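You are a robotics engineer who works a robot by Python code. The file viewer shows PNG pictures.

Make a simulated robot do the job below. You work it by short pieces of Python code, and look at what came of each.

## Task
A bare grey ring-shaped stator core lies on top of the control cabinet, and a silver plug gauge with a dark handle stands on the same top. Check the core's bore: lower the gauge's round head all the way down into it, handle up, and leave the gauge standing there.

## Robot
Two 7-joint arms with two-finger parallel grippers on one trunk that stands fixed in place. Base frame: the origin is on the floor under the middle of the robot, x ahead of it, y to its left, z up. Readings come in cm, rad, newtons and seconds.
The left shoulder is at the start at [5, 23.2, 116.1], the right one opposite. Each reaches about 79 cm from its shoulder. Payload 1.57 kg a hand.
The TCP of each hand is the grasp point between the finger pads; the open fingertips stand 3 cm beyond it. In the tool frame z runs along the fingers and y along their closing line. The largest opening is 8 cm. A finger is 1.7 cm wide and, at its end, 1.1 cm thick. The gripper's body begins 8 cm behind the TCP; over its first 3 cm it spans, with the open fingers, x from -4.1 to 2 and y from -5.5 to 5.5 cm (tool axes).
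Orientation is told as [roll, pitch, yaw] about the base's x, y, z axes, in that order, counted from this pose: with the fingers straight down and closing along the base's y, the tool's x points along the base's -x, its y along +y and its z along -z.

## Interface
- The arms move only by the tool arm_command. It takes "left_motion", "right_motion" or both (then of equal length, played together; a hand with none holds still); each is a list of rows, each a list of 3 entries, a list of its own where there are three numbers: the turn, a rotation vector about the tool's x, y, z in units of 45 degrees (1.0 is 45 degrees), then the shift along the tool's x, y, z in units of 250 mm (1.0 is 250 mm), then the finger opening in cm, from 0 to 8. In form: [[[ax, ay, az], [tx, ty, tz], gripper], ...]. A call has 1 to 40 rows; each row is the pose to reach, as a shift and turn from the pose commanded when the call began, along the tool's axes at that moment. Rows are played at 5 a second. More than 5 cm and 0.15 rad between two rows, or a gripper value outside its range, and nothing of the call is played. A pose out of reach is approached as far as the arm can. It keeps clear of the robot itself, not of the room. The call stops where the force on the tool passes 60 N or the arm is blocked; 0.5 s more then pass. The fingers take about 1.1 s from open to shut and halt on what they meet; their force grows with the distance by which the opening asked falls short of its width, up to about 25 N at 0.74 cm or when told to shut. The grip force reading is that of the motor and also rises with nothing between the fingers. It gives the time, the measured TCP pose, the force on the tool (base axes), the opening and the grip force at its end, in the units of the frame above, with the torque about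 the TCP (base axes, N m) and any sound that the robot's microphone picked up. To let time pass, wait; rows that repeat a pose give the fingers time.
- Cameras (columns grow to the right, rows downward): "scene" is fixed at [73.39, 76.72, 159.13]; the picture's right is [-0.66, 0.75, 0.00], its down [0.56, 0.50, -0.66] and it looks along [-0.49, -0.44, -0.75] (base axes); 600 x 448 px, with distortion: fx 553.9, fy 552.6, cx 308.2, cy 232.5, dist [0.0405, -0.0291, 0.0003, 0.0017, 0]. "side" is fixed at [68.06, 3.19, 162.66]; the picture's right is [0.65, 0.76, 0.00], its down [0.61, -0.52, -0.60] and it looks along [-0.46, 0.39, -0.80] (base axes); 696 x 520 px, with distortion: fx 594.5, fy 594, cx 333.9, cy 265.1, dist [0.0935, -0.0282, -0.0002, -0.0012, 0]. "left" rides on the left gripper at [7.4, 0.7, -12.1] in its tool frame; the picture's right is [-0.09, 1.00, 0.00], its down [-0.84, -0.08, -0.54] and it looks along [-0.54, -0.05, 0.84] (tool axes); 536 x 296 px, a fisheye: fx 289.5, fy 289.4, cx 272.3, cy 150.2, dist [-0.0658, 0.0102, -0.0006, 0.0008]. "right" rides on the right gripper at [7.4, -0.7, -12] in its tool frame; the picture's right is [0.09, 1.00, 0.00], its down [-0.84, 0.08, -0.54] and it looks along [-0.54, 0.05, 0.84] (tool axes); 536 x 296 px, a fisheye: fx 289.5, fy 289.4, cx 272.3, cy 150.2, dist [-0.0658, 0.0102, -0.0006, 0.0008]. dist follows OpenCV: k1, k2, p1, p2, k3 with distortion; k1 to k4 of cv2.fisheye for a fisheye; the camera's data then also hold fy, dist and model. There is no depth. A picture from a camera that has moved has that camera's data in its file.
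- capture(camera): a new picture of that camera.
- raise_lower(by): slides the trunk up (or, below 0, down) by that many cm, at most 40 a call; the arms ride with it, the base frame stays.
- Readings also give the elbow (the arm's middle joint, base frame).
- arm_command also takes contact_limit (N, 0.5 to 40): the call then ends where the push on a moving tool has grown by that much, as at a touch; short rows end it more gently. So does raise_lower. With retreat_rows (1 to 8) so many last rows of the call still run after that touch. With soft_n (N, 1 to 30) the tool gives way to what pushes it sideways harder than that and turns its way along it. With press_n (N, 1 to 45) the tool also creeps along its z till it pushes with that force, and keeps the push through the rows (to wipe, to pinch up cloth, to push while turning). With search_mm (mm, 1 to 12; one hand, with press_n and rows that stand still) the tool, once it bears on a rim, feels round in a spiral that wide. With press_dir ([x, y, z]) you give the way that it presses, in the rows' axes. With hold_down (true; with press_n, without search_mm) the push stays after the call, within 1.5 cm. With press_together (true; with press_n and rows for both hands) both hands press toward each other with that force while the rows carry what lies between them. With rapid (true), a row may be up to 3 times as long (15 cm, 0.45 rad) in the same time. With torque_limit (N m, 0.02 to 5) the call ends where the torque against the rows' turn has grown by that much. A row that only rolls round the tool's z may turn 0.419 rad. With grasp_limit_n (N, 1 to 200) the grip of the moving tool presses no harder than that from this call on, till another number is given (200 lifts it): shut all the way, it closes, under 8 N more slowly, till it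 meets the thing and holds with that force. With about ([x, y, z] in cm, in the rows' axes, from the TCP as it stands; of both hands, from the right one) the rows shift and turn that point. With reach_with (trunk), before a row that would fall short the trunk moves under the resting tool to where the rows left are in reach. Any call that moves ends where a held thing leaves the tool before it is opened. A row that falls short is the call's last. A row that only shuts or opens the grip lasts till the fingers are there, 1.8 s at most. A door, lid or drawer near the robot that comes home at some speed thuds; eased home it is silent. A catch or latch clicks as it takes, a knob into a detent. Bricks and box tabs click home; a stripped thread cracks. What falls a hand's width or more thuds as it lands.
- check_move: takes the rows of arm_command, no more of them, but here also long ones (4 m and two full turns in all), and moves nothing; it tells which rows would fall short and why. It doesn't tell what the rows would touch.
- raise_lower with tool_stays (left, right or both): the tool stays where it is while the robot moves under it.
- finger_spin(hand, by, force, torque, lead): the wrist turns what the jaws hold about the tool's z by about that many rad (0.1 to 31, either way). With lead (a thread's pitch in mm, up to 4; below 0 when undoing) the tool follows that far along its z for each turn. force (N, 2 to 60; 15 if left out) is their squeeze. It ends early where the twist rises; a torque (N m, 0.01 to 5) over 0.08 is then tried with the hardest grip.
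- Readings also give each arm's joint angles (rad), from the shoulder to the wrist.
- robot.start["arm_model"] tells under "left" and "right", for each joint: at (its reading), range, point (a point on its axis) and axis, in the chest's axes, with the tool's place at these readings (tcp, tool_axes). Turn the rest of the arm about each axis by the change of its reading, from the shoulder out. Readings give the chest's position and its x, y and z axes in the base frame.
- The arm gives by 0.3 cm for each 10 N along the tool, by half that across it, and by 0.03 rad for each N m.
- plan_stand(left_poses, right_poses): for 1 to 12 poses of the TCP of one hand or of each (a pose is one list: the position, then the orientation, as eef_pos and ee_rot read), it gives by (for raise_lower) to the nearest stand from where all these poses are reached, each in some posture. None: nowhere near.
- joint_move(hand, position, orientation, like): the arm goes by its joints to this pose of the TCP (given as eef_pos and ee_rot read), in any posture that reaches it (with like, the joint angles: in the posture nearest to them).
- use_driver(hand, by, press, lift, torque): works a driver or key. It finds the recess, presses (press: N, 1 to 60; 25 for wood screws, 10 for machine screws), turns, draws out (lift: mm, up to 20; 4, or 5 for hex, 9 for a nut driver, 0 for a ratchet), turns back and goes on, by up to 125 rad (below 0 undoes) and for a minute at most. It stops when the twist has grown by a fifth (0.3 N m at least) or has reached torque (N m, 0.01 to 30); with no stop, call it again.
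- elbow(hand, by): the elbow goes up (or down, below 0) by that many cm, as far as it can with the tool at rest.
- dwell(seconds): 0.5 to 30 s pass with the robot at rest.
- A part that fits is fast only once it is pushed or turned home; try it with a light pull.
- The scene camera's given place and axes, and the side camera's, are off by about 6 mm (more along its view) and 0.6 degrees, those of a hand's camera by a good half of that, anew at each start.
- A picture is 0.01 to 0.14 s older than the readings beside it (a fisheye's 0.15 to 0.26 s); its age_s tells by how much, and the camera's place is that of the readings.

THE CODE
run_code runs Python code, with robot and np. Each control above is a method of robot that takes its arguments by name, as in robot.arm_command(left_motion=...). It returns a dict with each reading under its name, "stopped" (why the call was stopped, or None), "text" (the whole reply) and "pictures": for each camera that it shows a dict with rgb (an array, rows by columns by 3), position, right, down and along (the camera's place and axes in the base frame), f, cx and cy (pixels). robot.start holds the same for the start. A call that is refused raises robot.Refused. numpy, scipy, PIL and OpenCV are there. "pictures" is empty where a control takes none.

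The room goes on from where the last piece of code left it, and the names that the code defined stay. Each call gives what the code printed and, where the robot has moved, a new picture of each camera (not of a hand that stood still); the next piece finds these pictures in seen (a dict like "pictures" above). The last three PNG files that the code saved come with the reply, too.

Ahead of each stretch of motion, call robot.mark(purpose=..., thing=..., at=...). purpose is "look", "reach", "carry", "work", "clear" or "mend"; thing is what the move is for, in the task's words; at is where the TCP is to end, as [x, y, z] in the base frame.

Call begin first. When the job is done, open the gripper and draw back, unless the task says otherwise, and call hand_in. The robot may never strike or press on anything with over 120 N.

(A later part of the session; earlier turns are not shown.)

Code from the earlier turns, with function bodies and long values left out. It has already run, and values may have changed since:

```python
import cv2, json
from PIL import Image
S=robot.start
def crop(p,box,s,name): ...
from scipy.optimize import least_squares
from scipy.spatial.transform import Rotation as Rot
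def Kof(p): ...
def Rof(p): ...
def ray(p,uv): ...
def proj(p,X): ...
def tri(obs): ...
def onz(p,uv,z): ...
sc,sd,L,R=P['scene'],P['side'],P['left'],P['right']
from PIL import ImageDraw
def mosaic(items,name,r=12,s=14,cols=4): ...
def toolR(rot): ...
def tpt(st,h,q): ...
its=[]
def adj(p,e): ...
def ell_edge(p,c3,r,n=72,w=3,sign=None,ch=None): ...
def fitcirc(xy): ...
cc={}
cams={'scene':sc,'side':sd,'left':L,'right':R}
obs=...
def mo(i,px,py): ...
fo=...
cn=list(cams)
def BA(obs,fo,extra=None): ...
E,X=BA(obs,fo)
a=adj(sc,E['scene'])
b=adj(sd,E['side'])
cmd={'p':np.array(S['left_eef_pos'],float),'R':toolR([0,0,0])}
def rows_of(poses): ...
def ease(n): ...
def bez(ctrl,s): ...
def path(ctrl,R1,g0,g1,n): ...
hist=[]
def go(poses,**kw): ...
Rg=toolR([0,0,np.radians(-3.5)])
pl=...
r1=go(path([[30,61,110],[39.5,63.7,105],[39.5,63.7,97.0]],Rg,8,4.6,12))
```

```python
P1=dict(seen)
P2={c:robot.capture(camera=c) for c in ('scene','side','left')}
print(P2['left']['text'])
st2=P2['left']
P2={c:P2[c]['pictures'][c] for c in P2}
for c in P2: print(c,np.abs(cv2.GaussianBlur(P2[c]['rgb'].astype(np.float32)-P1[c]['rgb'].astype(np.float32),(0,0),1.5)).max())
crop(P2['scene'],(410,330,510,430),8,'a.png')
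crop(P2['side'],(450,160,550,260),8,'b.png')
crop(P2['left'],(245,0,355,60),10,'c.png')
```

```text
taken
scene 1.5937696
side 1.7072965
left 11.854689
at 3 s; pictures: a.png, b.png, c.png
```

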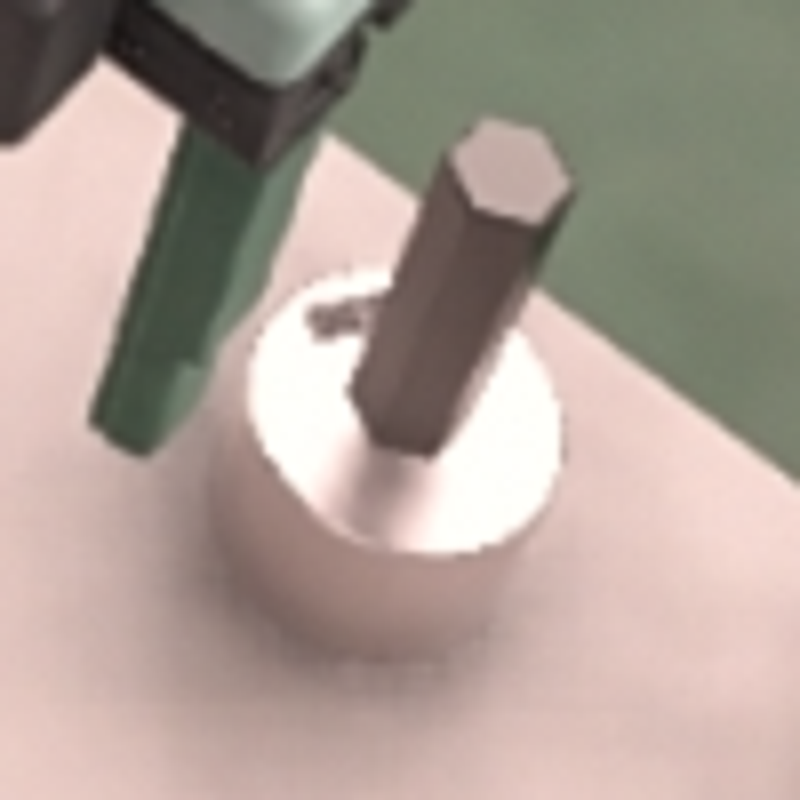

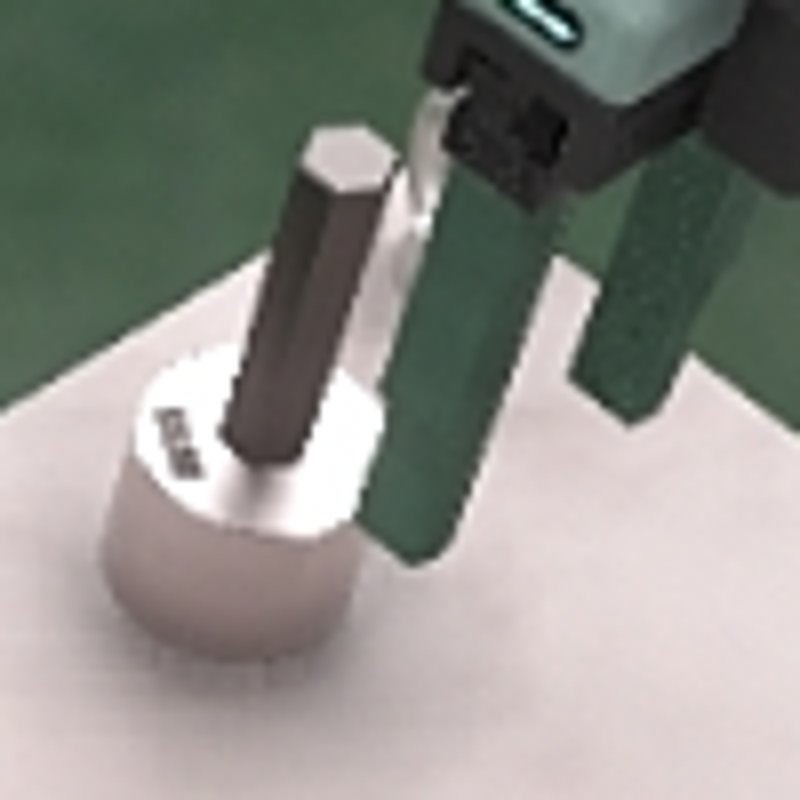

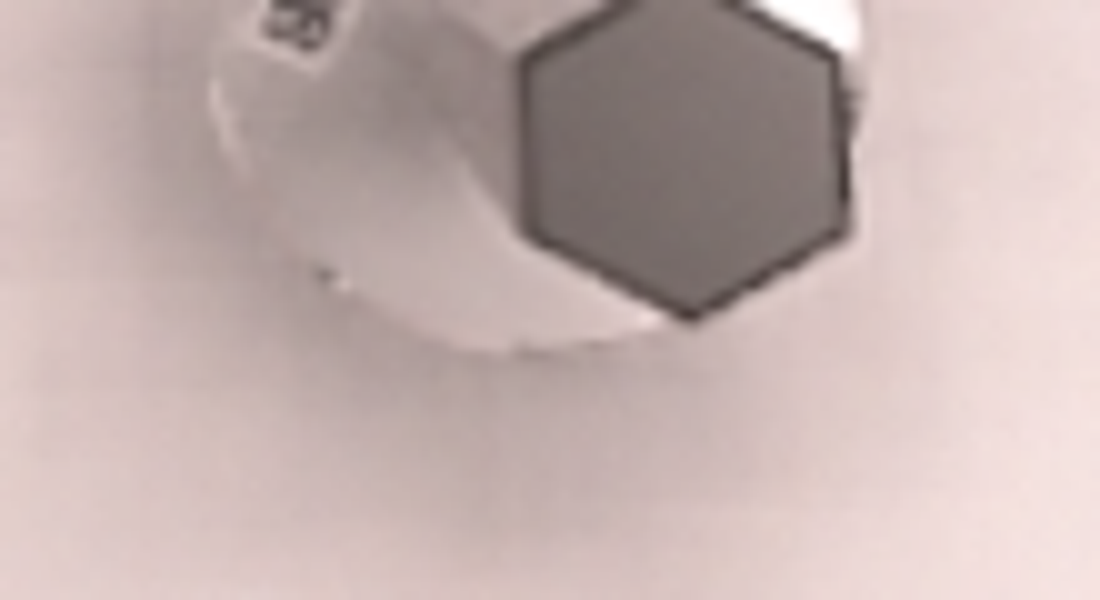

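```python
sc2,sd2,L2=P2['scene'],P2['side'],P2['left']
hv=np.array([(519,57),(521,240),(692,327),(854,235),(842,54)])/10+[244.5,-.5]
l2=adj(L2,E['left'])
v=onz(l2,hv,92.7)[:,:2]
def hexfit(v,ks):
    f=lambda q:(np.c_[q[0]+q[2]*np.cos(q[3]+ks*np.pi/3),q[1]+q[2]*np.sin(q[3]+ks*np.pi/3)]-v).ravel()
    s=least_squares(f,[*v.mean(0),1.1,0]);return s.x,abs(s.fun).max()
q,res=hexfit(v,np.array([-2,-1,0,1,2]));print(q,np.degrees(q[3]),res)
uvh=proj(l2,[q[0],q[1],92.7])[0]
obs['htop2']=[('scene',sc2,(409.5+510/8,329.5+172/8)),('side',sd2,(449.5+348/8,159.5+159/8)),('left',L2,uvh)]
obs['screw'].append(('left',L2,(75.3,159.6)))
print(proj(l2,X['screw']),proj(l2,X['core']))
fo+=[('scene',sc2,r1,'left',-1,1,(409.5+85/8,329.5+428/8)),('side',sd2,r1,'left',-1,1,(449.5+630/8,159.5+430/8)),('side',sd2,r1,'left',1,1,(449.5+568/8,159.5+379/8))]
crop(L2,(65,150,175,260),9,'a.png')
mosaic([(L2,(75.3,159.6)),(L2,(227,104)),(L2,(313,96))],'b.png',cols=3)
E,X=BA(obs,fo)
```

```text
[34.27954305 67.03411914  1.07083689 -0.08167249] -4.679489171402223 0.027494858823231993
[[ 73.74882551 159.76224634]] [[117.31379451 227.98742435]]
cost 73.79004211451324 max 34.88733427618445 ft [0.89 4.11 3.09]
scene [-0.15 -0.06 -0.37] [-0.06  0.15  0.57]
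side [0.24 0.08 0.05] [ 0.36 -0.02  0.13]
left [ 0.57  0.04 -0.  ] [ 0.35  0.12 -0.05]
right [ 0.05 -0.11 -0.09] [ 0.08  0.15 -0.7 ]
htop [39.46 63.64 92.76] [0.09 0.08 0.2 ]
head [39.46 63.64 84.2 ] [0.09 0.08 0.23]
core [58.07 38.23 84.8 ] [0.1  0.09 0.22]
c1 [22.87 32.41 79.72] [0.11 0.1  0.2 ]
c2 [25.88 82.22 79.72] [0.14 0.14 0.21]
screw [48.35 32.09 79.78] [0.09 0.08 0.2 ]
htop2 [33.84 66.8  95.18] [0.1  0.1  0.54]
at 3 s; pictures: a.png, b.png
```

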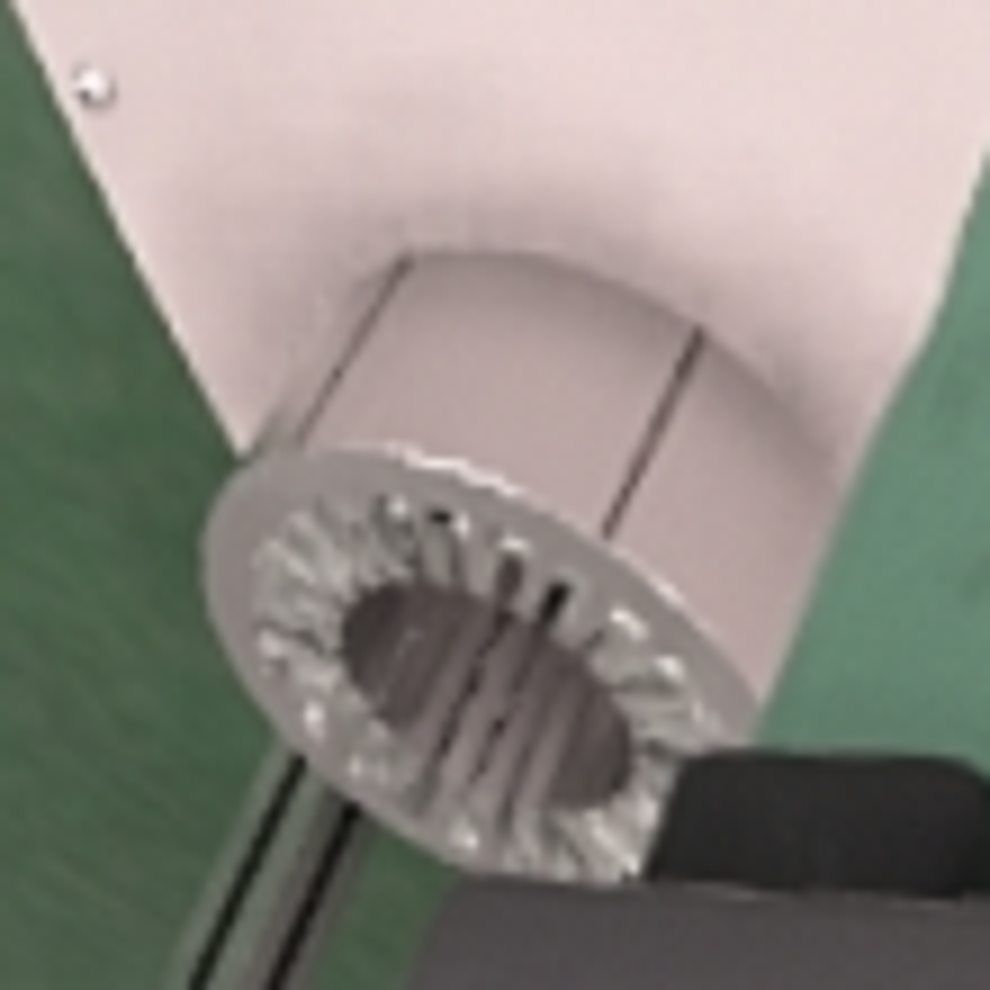

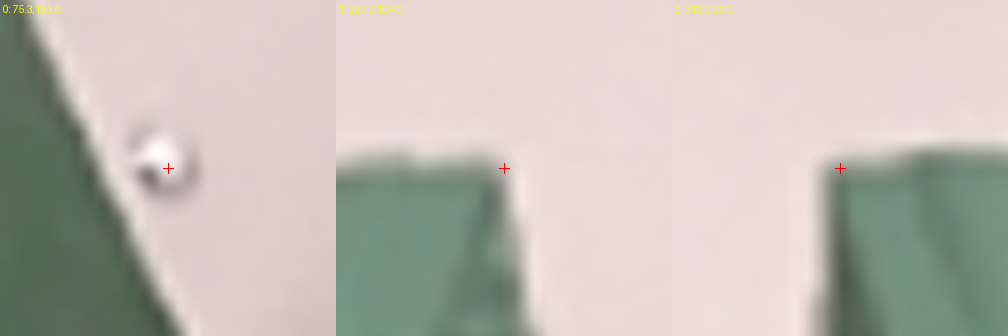

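```python
for c,p,uv in obs['htop2']:
    print(c,uv,onz(adj(p,E[c]),uv,92.7),proj(adj(p,E[c]),X['htop2'])-uv)
for c,p,st,h,sx,sy,uv in fo: print(c,h,sx,sy,(proj(adj(p,E[c]),tpt(st,h,[sx*.87,sy*(.1+st[h+'_grip_width']/2),3.08]))[0]-uv).round(1))
print({k:v for k,v in L2.items() if k!='rgb'})
```

```text
scene (473.25, 351.0) [[31.45490093 68.54317762 92.7       ]] [[-17.44366714  -5.20506128]]
side (493.0, 179.375) [[31.63869367 68.50052954 92.7       ]] [[7.03739268 1.30148899]]
left [313.0643287   14.03205293] [[34.15571168 67.10344414 92.7       ]] [[ 0.2461588  -0.23097402]]
scene left -1 -1 [0.3 0.9]
scene left -1 1 [0.7 0.9]
scene right -1 -1 [-0.9 -0.3]
side left -1 1 [ 1.1 -0.3]
side right -1 -1 [ 0.5 -0.1]
side right -1 1 [-0.5 -0.6]
left left 1 -1 [0.2 0.3]
left left 1 1 [-1.2  0.9]
right right 1 -1 [0.2 0.4]
right right 1 1 [-0.2  0.4]
scene left -1 1 [ 0.6 -0.3]
side left -1 1 [-0.3 -0.7]
side left 1 1 [-1.2 -1. ]
{'position': array([ 32.04,  64.69, 108.87]), 'right': array([0.1477, 0.989 , 0.0057]), 'down': array([ 0.8308, -0.1272,  0.5419]), 'along': array([ 0.5368, -0.0754, -0.8403]), 'f': 289.5, 'cx': 272.3, 'cy': 150.2, 'fy': 289.4, 'dist': array([-0.0658,  0.0102, -0.0006,  0.0008]), 'model': 'fisheye', 'age_s': 0.209}
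at 3 s; pictures: none, as the robot has not moved
```

```python
r2=robot.dwell(seconds=0.6);print(r2['text'])
P3={c:robot.capture(camera=c)['pictures'][c] for c in ('scene','side','left')}
for c in P3: print(c,np.abs(cv2.GaussianBlur(P2[c]['rgb'].astype(np.float32)-P3[c]['rgb'].astype(np.float32),(0,0),1.5)).max())
crop(P3['scene'],(410,330,510,430),8,'a.png')
crop(P3['side'],(450,160,550,260),8,'b.png')
crop(P3['left'],(0,0,536,296),2,'c.png')
```

```text
clock: 3.4
left_eef_pos: [39.35, 63.64, 96.87]
left_ee_rot: [0.005, -0.001, -0.055]
left_wrist_force: [-0.9, -0.2, 0.7]
left_mean force: [0.21, 0.3, -0.08]
left_ft_torque: [-0.01, 0.01, -0.01]
left_grip_width: 4.7
left_grasp_force: 0.0
left_joint angles: [1.672, 0.38, 1.637, 0.988, 1.435, 1.531, 1.723]
left_elbow: [31.6, 35.85, 118.86]
right_eef_pos: [34.48, 4.91, 112.88]
right_ee_rot: [-0.001, 0.0, -0.001]
right_wrist_force: [0.2, -0.6, 0.6]
right_mean force: [-0.07, 0.03, 0.04]
right_ft_torque: [0.04, -0.04, 0.0]
right_grip_width: 8.0
right_grasp_force: 0.0
right_joint angles: [1.981, 0.058, -1.424, 1.541, -1.159, 1.74, -1.593]
right_elbow: [31.74, -22.9, 128.08]
trunk travel left (down, up): [-33.0, 11.3]
chest position: [-0.02, 0.02, 116.18]
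chest axes: [[1.0, 0.0, 0.0], [0.0, 1.0, 0.0], [0.0, 0.0, 1.0]]
scene 136.6582
side 133.89537
left 107.13934
at 3 s; pictures: scene, side, a.png, b.png, c.png
```

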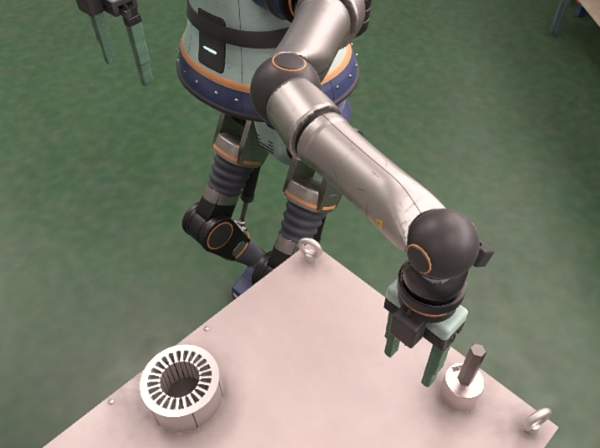

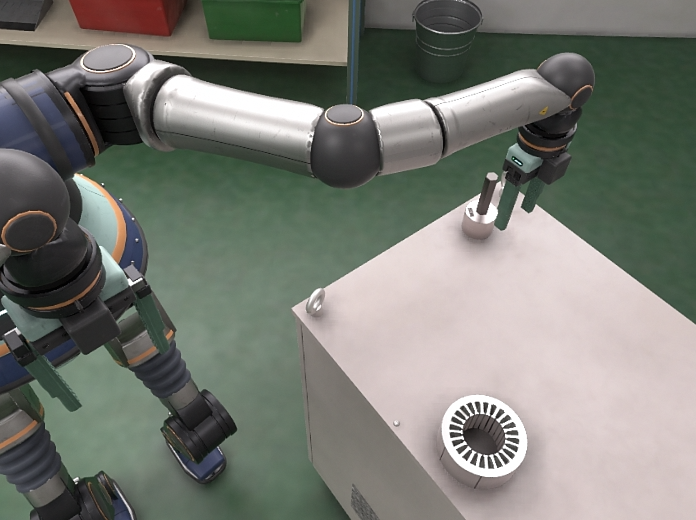

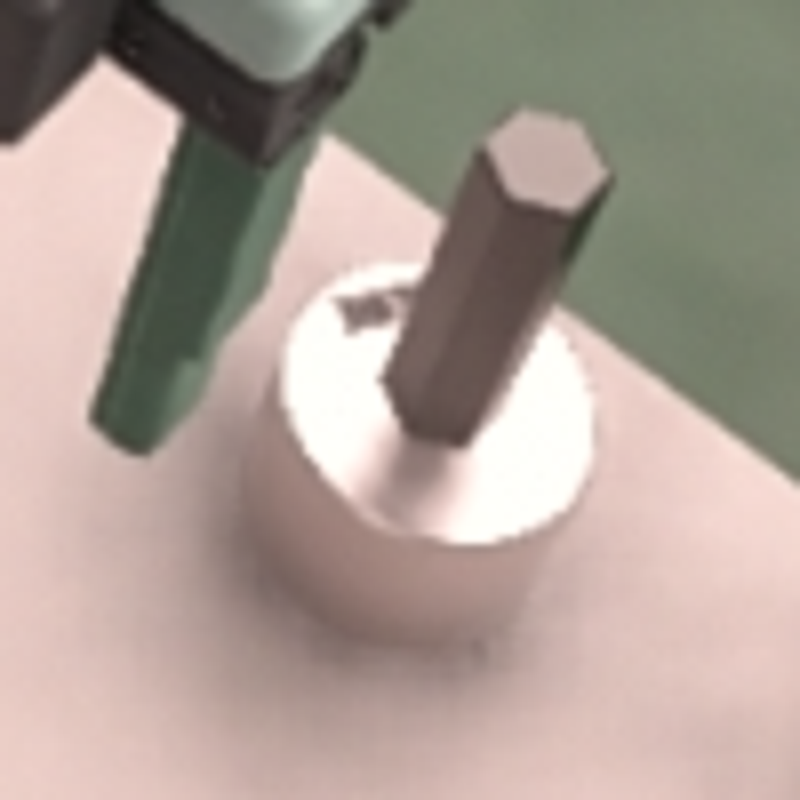

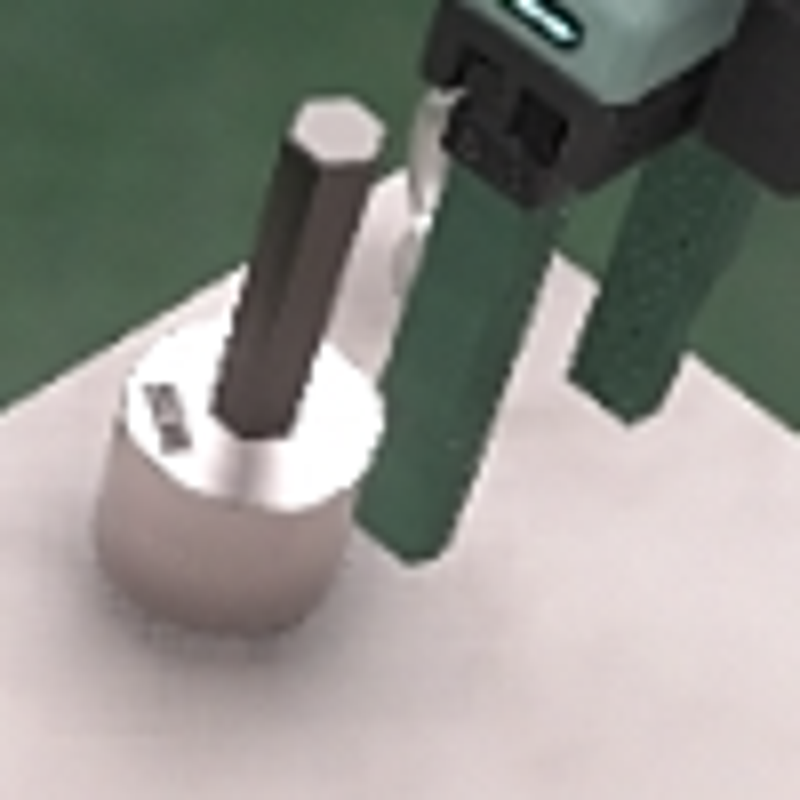

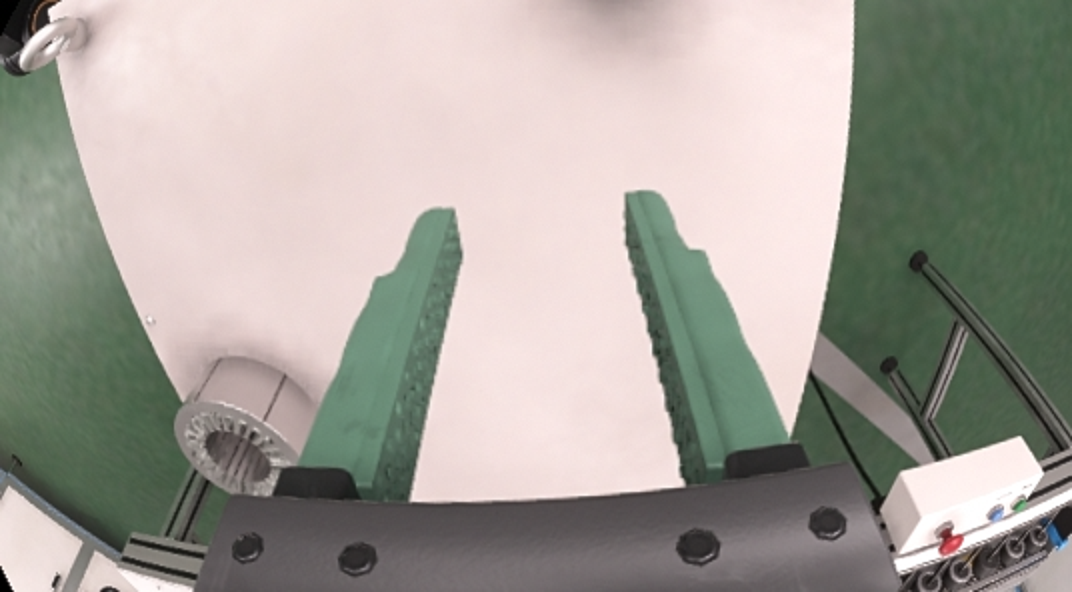

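```python
r3=robot.dwell(seconds=0.5)
P4={c:robot.capture(camera=c)['pictures'][c] for c in ('scene','side','left')}
for c in P4: print(c,np.abs(cv2.GaussianBlur(P4[c]['rgb'].astype(np.float32)-P3[c]['rgb'].astype(np.float32),(0,0),1.5)).max())
sc3,sd3,L3=P3['scene'],P3['side'],P3['left']
obs['htop2']=[('scene',sc3,(409.5+546/8,329.5+161/8)),('side',sd3,(449.5+336/8,159.5+130/8))]
obs['screw'][-1]=('left',L2,(75.0,159.4))
obs['core'].append(('left',L2,(64.5+487/9,149.5+695/9)))
fo+=[('left',L2,r1,'left',1,-1,(226.8,103.2)),('left',L2,r1,'left',1,1,(311.7,95.4))]
E,X=BA(obs,fo)
a=adj(sc,E['scene']);b=adj(sd,E['side'])
for cam,pts in ((a,np.array([(521,106),(578,119),(613,176),(575,214),(508,200),(480,146)])/8+[409.5,329.5]),(b,np.array([(304,98),(357,96),(387,129),(370,163),(317,166),(287,135)])/8+[449.5,159.5])):
    v=onz(cam,pts,X['htop'][2])[:,:2];print(v.mean(0));v-=v.mean(0);print(np.linalg.norm(v,axis=1).round(2),(np.degrees(np.arctan2(v[:,1],v[:,0])).round(1)+30)%60-30)
```

```text
scene 12.860632
side 10.036997
left 19.787872
cost 19.531734210088363 max 3.2363357533166472 ft [0.81 4.1  3.12]
scene [-0.24 -0.05 -0.28] [0.04 0.33 0.56]
side [0.31 0.08 0.15] [ 0.31 -0.16  0.16]
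left [ 0.33 -0.2   0.06] [ 0.14  0.22 -0.04]
right [-0.07 -0.21  0.02] [ 0.05  0.22 -0.59]
htop [39.36 63.69 92.7 ] [0.08 0.08 0.21]
head [39.36 63.7  84.11] [0.08 0.08 0.24]
core [57.99 38.33 84.62] [0.09 0.09 0.22]
c1 [22.82 32.4  79.66] [0.11 0.1  0.22]
c2 [25.74 82.29 79.66] [0.13 0.14 0.22]
screw [48.29 32.13 79.73] [0.09 0.09 0.21]
htop2 [30.8  68.96 92.66] [0.11 0.09 0.24]
[30.80567343 68.9523314 ]
[1.03 1.03 1.08 1.03 1.07 1.06] [-7.2 -0.6 -4.4 -3.3 -4.6 -2.5]
[30.85063472 68.91719983]
[1.1  1.16 1.02 1.06 1.14 1.04] [-11.5  -9.3  -7.4 -10.4  -9.3  -4.4]
at 4 s; pictures: scene, side
```

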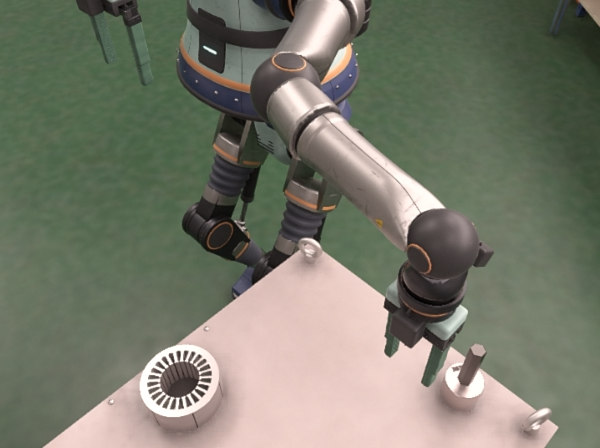

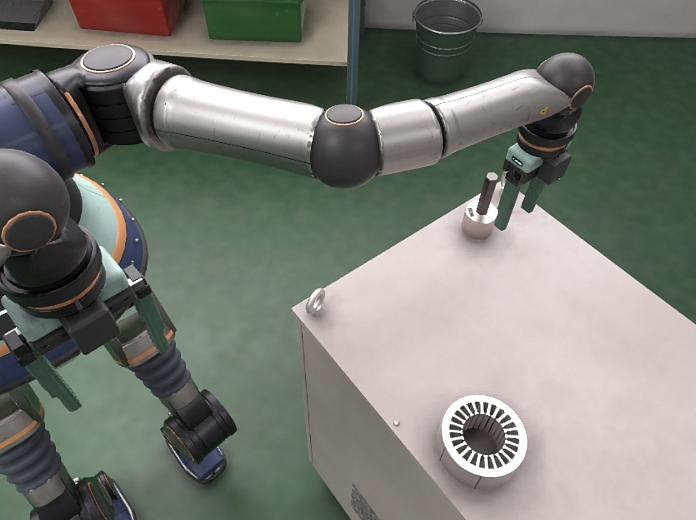

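```python
Rg=toolR([0,0,np.radians(-5.3)])
robot.mark(purpose='reach',thing='plug gauge',at=[30.8,68.95,96.6])
r4=go(path([[36,65.8,98.3],[31.2,68.9,98.8],[30.93,69.0,96.7]],Rg,4.6,4.6,7))
```

```text
clock: 5.6
left_eef_pos: [30.84, 68.76, 96.71]
left_ee_rot: [0.002, -0.002, -0.097]
left_wrist_force: [-0.4, 0.1, 0.4]
left_ft_torque: [0.03, 0.01, -0.03]
left_grip_width: 4.7
left_grasp_force: 0.2
left_joint angles: [1.689, 0.548, 1.628, 1.037, 1.426, 1.518, 1.466]
left_elbow: [28.66, 40.44, 119.02]
right_eef_pos: [34.48, 4.9, 112.88]
right_ee_rot: [-0.001, 0.0, -0.001]
right_wrist_force: [0.4, 1.2, -0.1]
right_ft_torque: [-0.01, 0.03, -0.02]
right_grip_width: 8.0
right_grasp_force: 0.0
right_joint angles: [1.981, 0.058, -1.424, 1.541, -1.159, 1.74, -1.593]
right_elbow: [31.85, -22.9, 128.07]
left joints allow a turn about the tool's z of: [4.538, -1.396]
trunk travel left (down, up): [-33.0, 11.3]
chest position: [-0.02, 0.02, 116.18]
chest axes: [[1.0, 0.0, 0.0], [0.0, 1.0, 0.0], [0.0, 0.0, 1.0]]
at 6 s; pictures: scene, left, side
```

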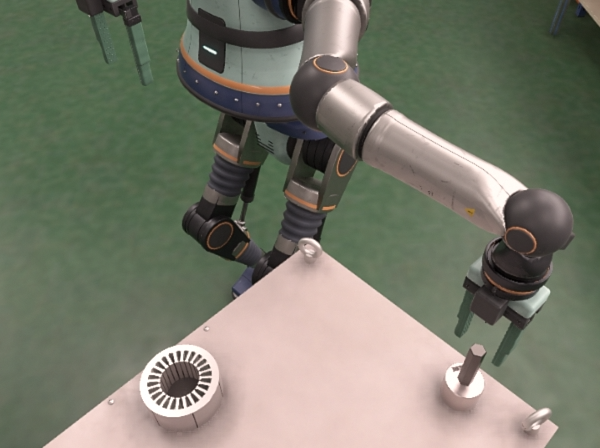

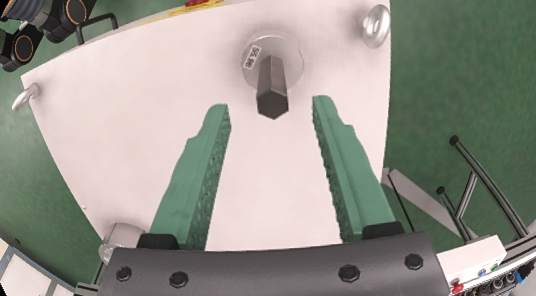

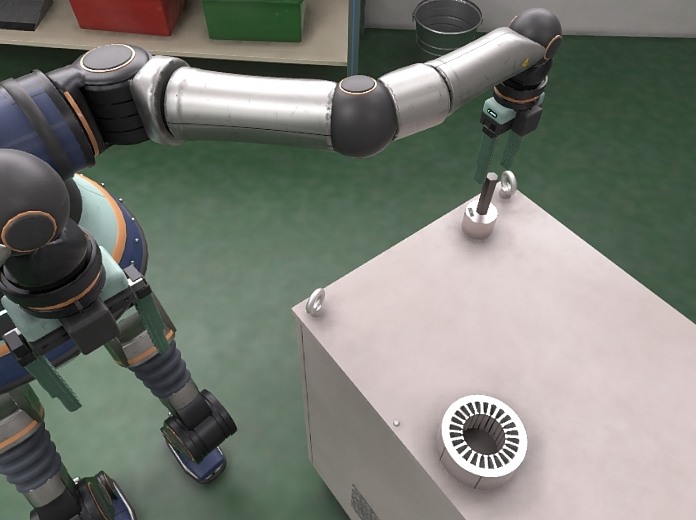

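```python
P5=dict(seen);L5=P5['left']
crop(L5,(220,20,330,130),9,'a.png')
mosaic([(L5,proj(adj(L5,E['left']),X[k])[0]) for k in ('c1','screw')]+[(P5['scene'],proj(adj(sc,E['scene']),tpt(r4,'left',[-.82,y*2.45,3.1]))[0]) for y in (-1,1)],'b.png')
```

```text
at 6 s; pictures: a.png, b.png
```

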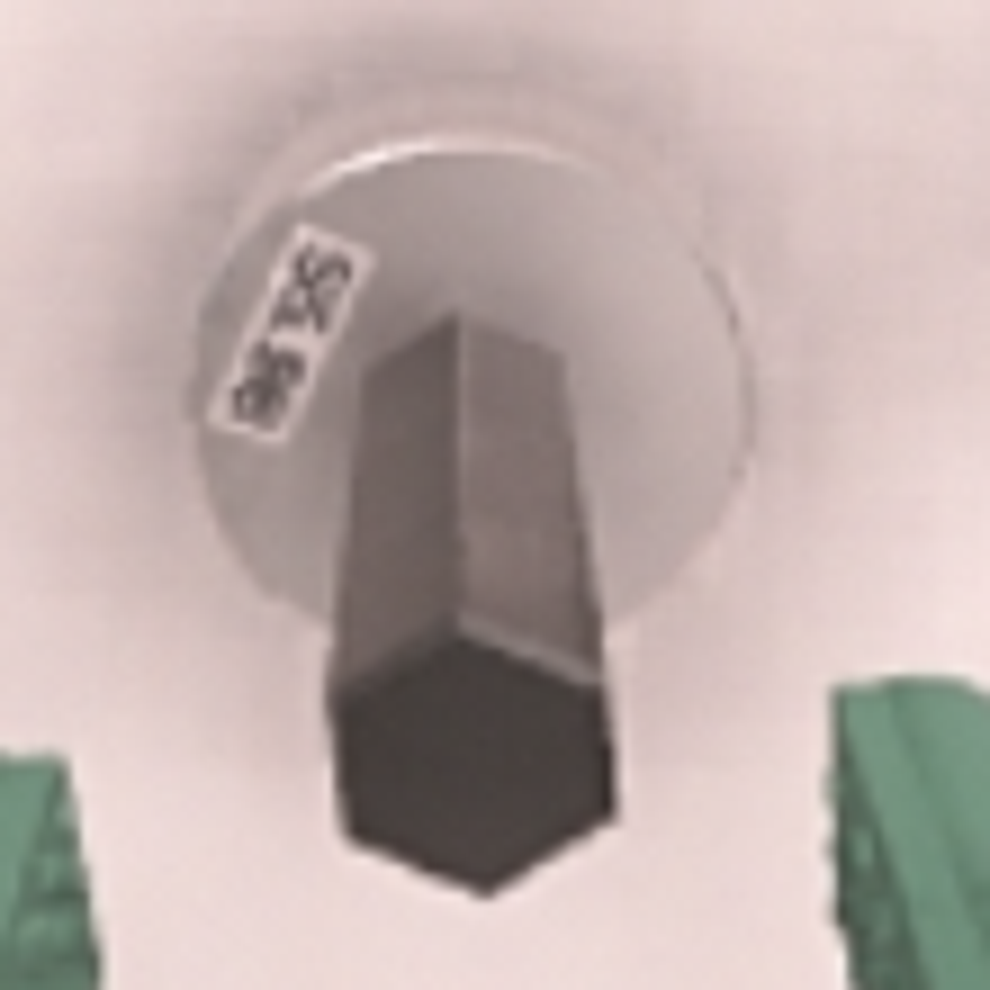

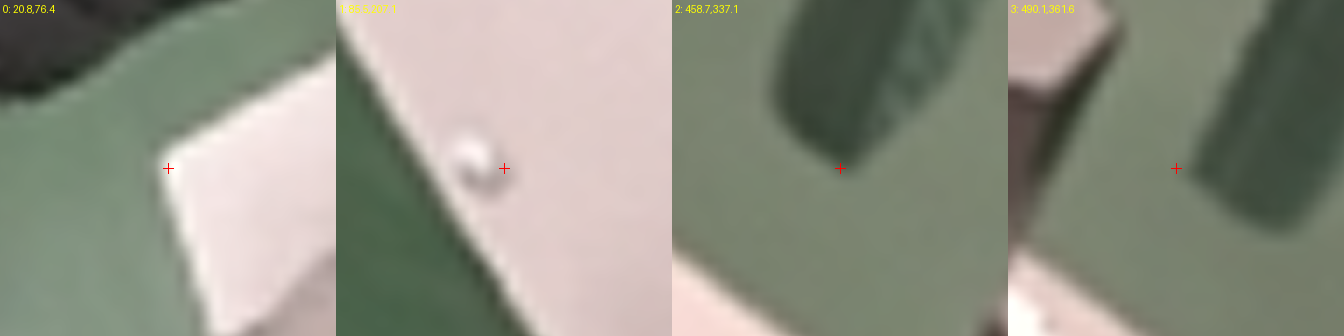

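```python
l5=adj(L5,E['left'])
hv=np.array([(325,690),(342,838),(485,900),(621,820),(603,672),(458,612)])/9+[219.5,19.5]
q,res=hexfit(onz(l5,hv,92.65)[:,:2],np.array([-2,-1,0,1,2,3]));print(q,np.degrees(q[3]),res)
hc=np.array([(455,138),(330,172),(215,290),(195,400),(212,510),(270,598),(690,565),(742,475),(755,400),(735,310),(690,240),(570,160)])/9+[219.5,19.5]
qc,_=fitcirc(onz(l5,hc,84.1)[:,:2]);print(qc,_)
obs['htop2'].append(('left',L5,proj(l5,[q[0],q[1],92.65])[0]))
fo+=[('scene',P5['scene'],r4,'left',-1,-1,(459.2,338.0)),('scene',P5['scene'],r4,'left',-1,1,(490.9,362.2))]
E,X=BA(obs,fo)
print('handle in tool',(X['htop2']-r4['left_eef_pos'])@toolR(r4['left_ee_rot']))
```

```text
[30.87350049 68.84548488  1.09304612 -0.10386514] -5.951034106430323 0.03054590097382004
[30.90460119 68.82548459  2.77720069] 0.015429858123370721
cost 20.366599664997278 max 3.0114303534930147 ft [0.82 4.09 3.1 ]
scene [-0.27 -0.01 -0.29] [0.07 0.32 0.66]
side [0.28 0.09 0.14] [ 0.3  -0.12  0.19]
left [ 0.38 -0.11  0.06] [ 0.18  0.2  -0.04]
right [-0.06 -0.22  0.  ] [ 0.05  0.22 -0.59]
htop [39.35 63.64 92.74] [0.07 0.06 0.2 ]
head [39.35 63.64 84.18] [0.07 0.06 0.22]
core [57.96 38.3  84.68] [0.09 0.08 0.21]
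c1 [22.82 32.38 79.72] [0.11 0.1  0.21]
c2 [25.75 82.19 79.72] [0.12 0.12 0.21]
screw [48.28 32.11 79.78] [0.09 0.08 0.2 ]
htop2 [30.83 68.87 92.75] [0.05 0.06 0.19]
handle in tool [0.03023716 0.10400346 3.95840511]
at 6 s; pictures: none, as the robot has not moved
```

```python
Rg=toolR([0,0,np.radians(-5.6)])
robot.mark(purpose='reach',thing='plug gauge',at=[30.85,68.85,89.2])
ps=path([[30.94,69.06,89.25]],Rg,4.6,4.0,6)
ps+=[(ps[-1][0],Rg,0)]
r5=go(ps)
```

```text
clock: 7.9
left_eef_pos: [30.71, 68.92, 89.38]
left_ee_rot: [0.001, -0.002, -0.096]
left_wrist_force: [0.3, 2.2, 0.3]
left_ft_torque: [-0.07, -0.02, 0.01]
left_grip_width: 2.17
left_grasp_force: 25.1
left_joint angles: [1.545, 0.571, 1.772, 1.005, 1.492, 1.401, 1.477]
left_elbow: [28.91, 40.42, 115.22]
right_eef_pos: [34.48, 4.91, 112.88]
right_ee_rot: [-0.001, 0.0, -0.001]
right_wrist_force: [0.0, 0.1, -0.5]
right_ft_torque: [-0.01, 0.05, -0.01]
right_grip_width: 8.0
right_grasp_force: 0.1
right_joint angles: [1.981, 0.058, -1.424, 1.541, -1.161, 1.74, -1.593]
right_elbow: [31.97, -23.01, 128.28]
left joints allow a turn about the tool's z of: [4.538, -1.396]
trunk travel left (down, up): [-33.0, 11.3]
chest position: [-0.02, 0.03, 116.18]
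chest axes: [[1.0, 0.0, 0.0], [0.0, 1.0, -0.0001], [0.0, 0.0001, 1.0]]
at 8 s; pictures: scene, left, side
```

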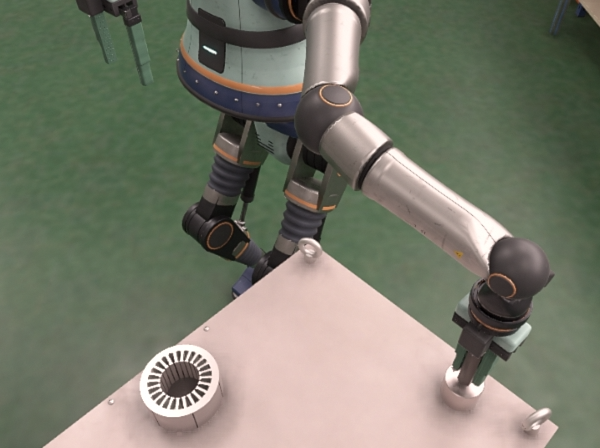

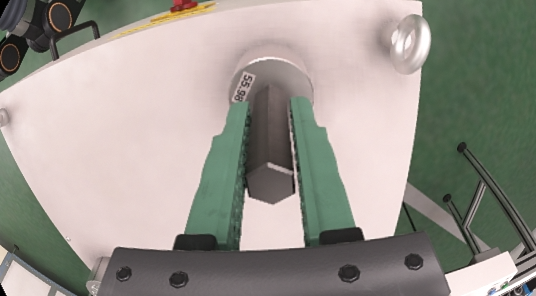

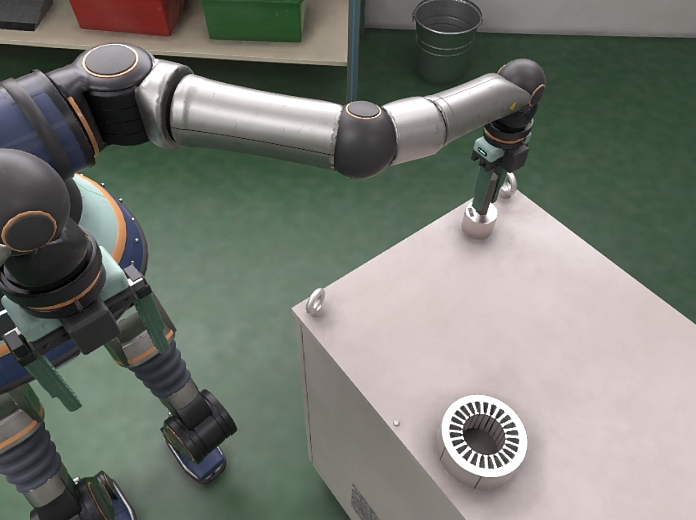

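```python
r6=robot.dwell(seconds=0.5);print({k:r6[k] for k in r6 if k.startswith('left')})
P6={c:robot.capture(camera=c)['pictures'][c] for c in ('scene','side','left')}
crop(P6['left'],(190,35,350,225),6,'a.png')
crop(P6['scene'],(420,320,520,420),8,'b.png')
```

```text
{'left_eef_pos': [30.71, 68.92, 89.38], 'left_ee_rot': [0.001, -0.002, -0.096], 'left_wrist_force': [1.0, 2.7, 2.4], 'left_mean force': [0.73, 2.35, 1.54], 'left_ft_torque': [-0.03, -0.02, 0.02], 'left_grip_width': 2.17, 'left_grasp_force': 24.8, 'left_joint angles': [1.545, 0.571, 1.772, 1.005, 1.492, 1.401, 1.477], 'left_elbow': [28.91, 40.42, 115.22]}
at 8 s; pictures: scene, side, a.png, b.png
```

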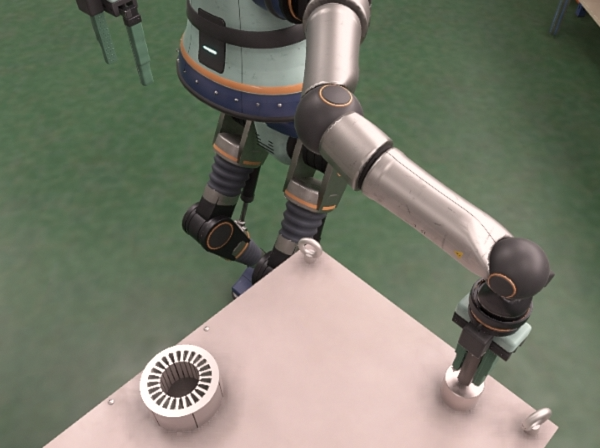

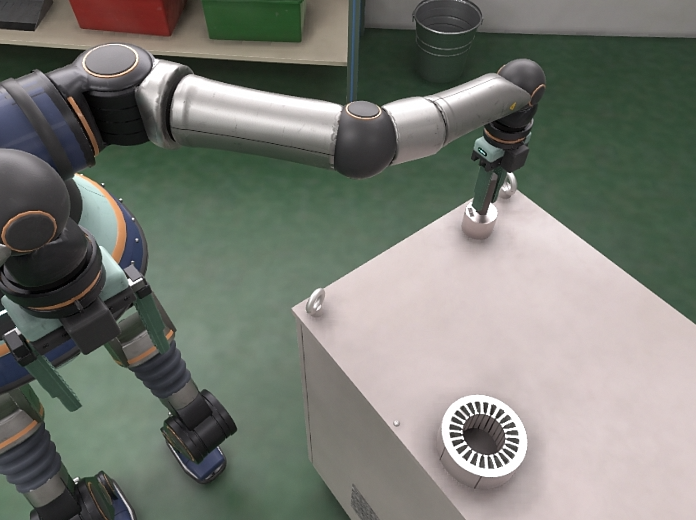

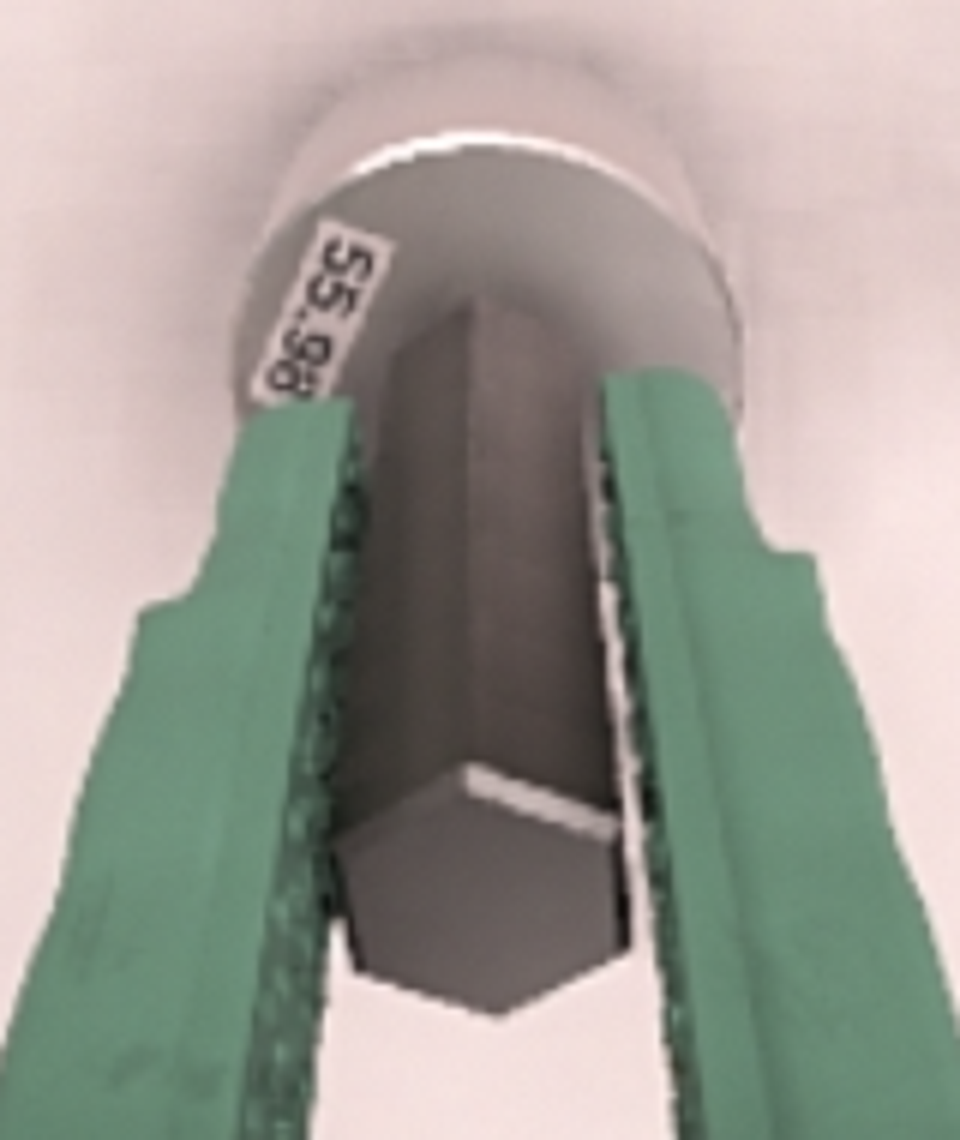

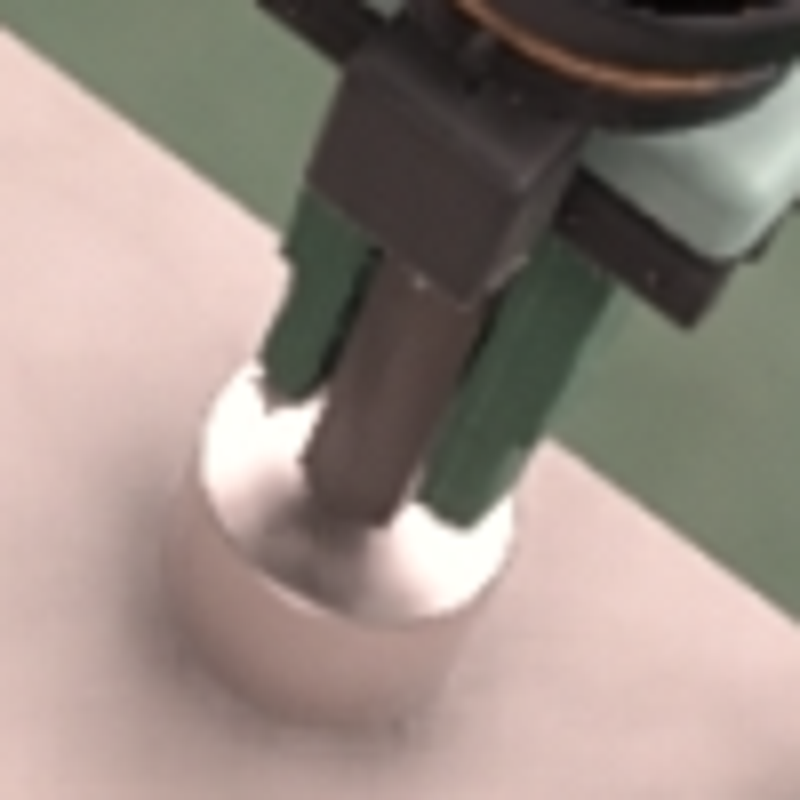

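```python
robot.mark(purpose='carry',thing='plug gauge',at=[57.85,38.33,95.9])
ps=path([[30.94,69.06,99],[33,66.7,100],[55.5,41.2,100.5],[57.97,38.46,100.5],[57.97,38.46,96.2]],Rg,0,0,21)
pp=np.array([cmd['p']]+[p[0] for p in ps]);print(np.linalg.norm(np.diff(pp,axis=0),axis=1).round(1))
r7=go(ps)
```

```text
[0.3 0.9 1.3 1.5 1.7 2.  2.7 3.5 4.3 4.9 5.2 4.9 4.3 3.4 2.5 1.6 1.  0.7
 0.6 0.4 0.1]
Traceback (most recent call last):
  File "code19", line 4, in <module>
    r7=go(ps)
  File "code7", line 20, in go
    r=robot.arm_command(left_motion=rows_of(poses),**kw)
Refused: row 11 steps farther than a row can; nothing moved
at 8 s; pictures: scene, side
```

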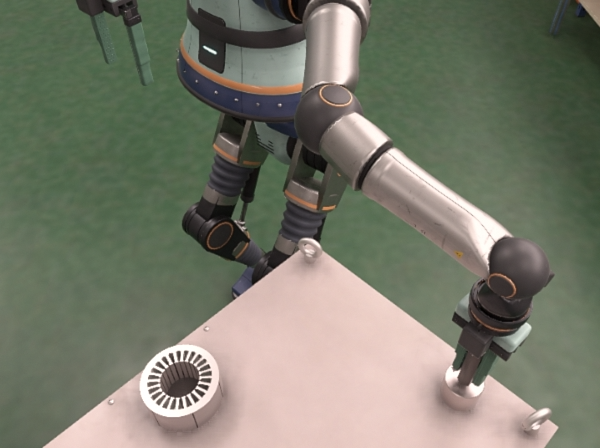

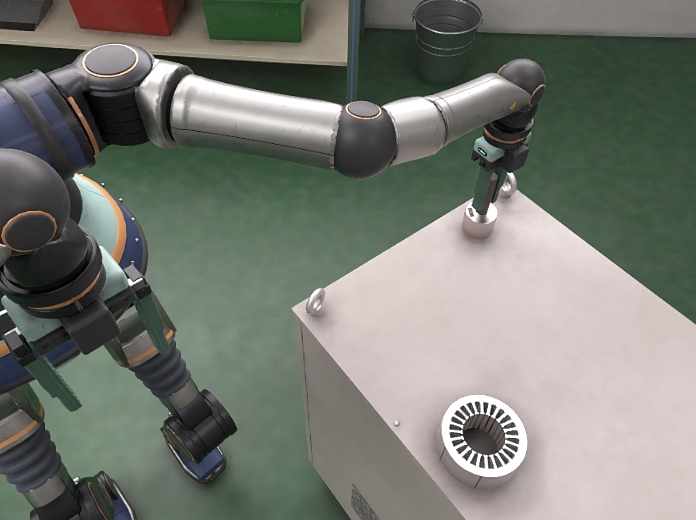

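```python
def path(ctrl,R1,g0,g1,n):
    rv=Rot.from_matrix(R1@cmd['R'].T).as_rotvec()
    u=np.linspace(0,1,400);B=np.array([bez([cmd['p']]+list(ctrl),s) for s in u]);a=np.r_[0,np.cumsum(np.linalg.norm(np.diff(B,axis=0),axis=1))];a/=a[-1]
    return [(bez([cmd['p']]+list(ctrl),np.interp(s,a,u)),Rot.from_rotvec(rv*s).as_matrix()@cmd['R'],g0+(g1-g0)*s) for s in ease(n)]
robot.mark(purpose='carry',thing='plug gauge',at=[57.85,38.33,95.9])
ps=path([[30.94,69.06,99],[33,66.7,100],[55.5,41.2,100.5],[57.97,38.46,100.5],[57.97,38.46,96.2]],Rg,0,0,21)
pp=np.array([cmd['p']]+[p[0] for p in ps]);print(np.linalg.norm(np.diff(pp,axis=0),axis=1).round(1))
r7=go(ps)
```

```text
[0.3 0.9 1.4 1.9 2.3 2.6 2.9 3.1 3.3 3.4 3.4 3.4 3.3 3.1 2.9 2.6 2.3 1.9
 1.4 0.9 0.3]
clock: 13.6
left_eef_pos: [57.89, 38.5, 96.29]
left_ee_rot: [0.001, -0.001, -0.096]
left_wrist_force: [0.3, 0.4, -10.6]
left_ft_torque: [0.01, 0.02, 0.02]
left_grip_width: 2.17
left_grasp_force: 25.7
left_joint angles: [1.627, -0.112, 1.653, 0.799, 1.478, 1.553, 2.361]
left_elbow: [34.55, 22.2, 117.35]
right_eef_pos: [34.55, 4.88, 112.73]
right_ee_rot: [-0.001, 0.0, -0.001]
right_wrist_force: [0.4, 0.5, -0.7]
right_ft_torque: [-0.03, -0.03, -0.01]
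right_grip_width: 8.0
right_grasp_force: 0.1
right_joint angles: [1.981, 0.058, -1.424, 1.541, -1.159, 1.74, -1.593]
right_elbow: [31.97, -23.01, 128.28]
left joints allow a turn about the tool's z of: [5.411, -0.524]
trunk travel left (down, up): [-33.0, 11.3]
chest position: [0.02, 0.11, 116.21]
chest axes: [[1.0, 0.0, -0.0009], [0.0, 1.0, -0.0006], [0.0009, 0.0006, 1.0]]
at 14 s; pictures: scene, left, side
```

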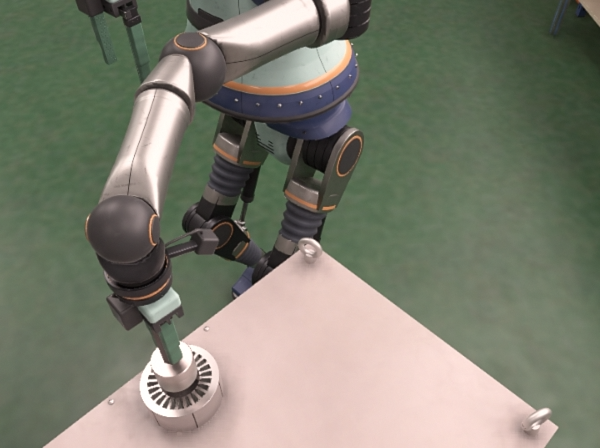

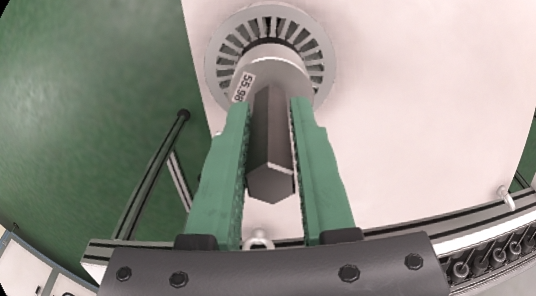

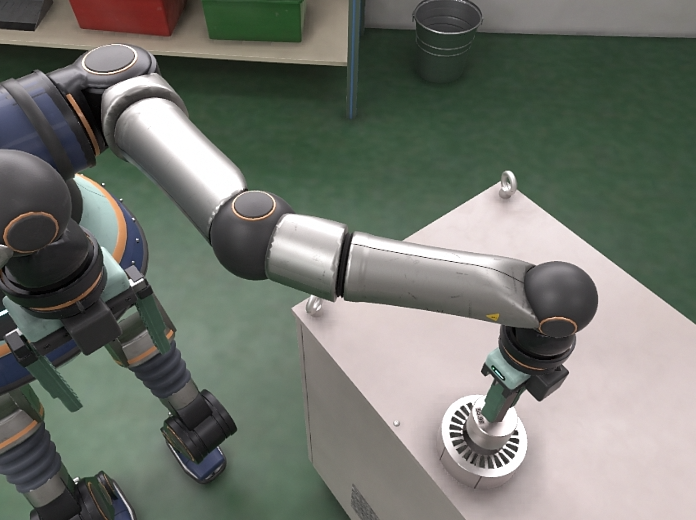

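```python
P7=dict(seen)
def circ(c,r,n=90):
    th=np.linspace(0,2*np.pi,n,endpoint=False);return np.array(c)+np.c_[r*np.cos(th),r*np.sin(th),0*th]
def over(p,box,s,name,cs):
    im=Image.fromarray(p['rgb'].astype(np.uint8)).crop(box);im=im.resize((im.width*s,im.height*s),Image.BICUBIC);d=ImageDraw.Draw(im)
    for c,r,col in cs:
        for u,v in (proj(p,circ(c,r,48))-box[:2]+.5)*s: d.ellipse([u-1.3,v-1.3,u+1.3,v+1.3],fill=col)
    im.save(name)
zc=X['core'][2];dz=96.29-89.38;zt=X['head'][2]+dz;zb=X['c1'][2]+dz
g=np.array([57.89+.12,38.5-.05])
A7={c:adj(P7[c],E[c]) for c in ('scene','side','left')}
for c,p in A7.items():
    e,st,th=ell_edge(p,X['core'],5.63,sign=None,w=2.5,n=120);q,res=fitcirc(onz(p,e[st>4],zc)[:,:2]);print(c,'core',q.round(3),res)
    e,st,th=ell_edge(p,[*g,zt],2.75,sign=-1 if c!='left' else None,w=2,n=120);q,res=fitcirc(onz(p,e[st>6],zt)[:,:2]);print(c,'head',q.round(3),res)
cs=[(X['core'],5.63,'red'),(X['core'],2.82,'red'),([*g,zt],2.78,'blue'),([*g,zb],2.78,'cyan')]
over(A7['scene'],(130,325,230,425),10,'a.png',cs);over(A7['side'],(435,385,535,485),10,'b.png',cs);over(A7['left'],(195,0,345,130),8,'c.png',cs)
```

```text
scene core [57.972 38.254  5.603] 0.017092996515378545
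scene head [58.057 38.411  2.753] 0.0408215107294736
side core [57.966 38.32   5.597] 0.011527598559902152
side head [58.044 38.399  2.737] 0.04031433518748795
left core [58.065 38.278  5.726] 0.03831315434700322
left head [58.123 38.407  2.808] 0.027463257801891405
at 14 s; pictures: a.png, b.png, c.png
```

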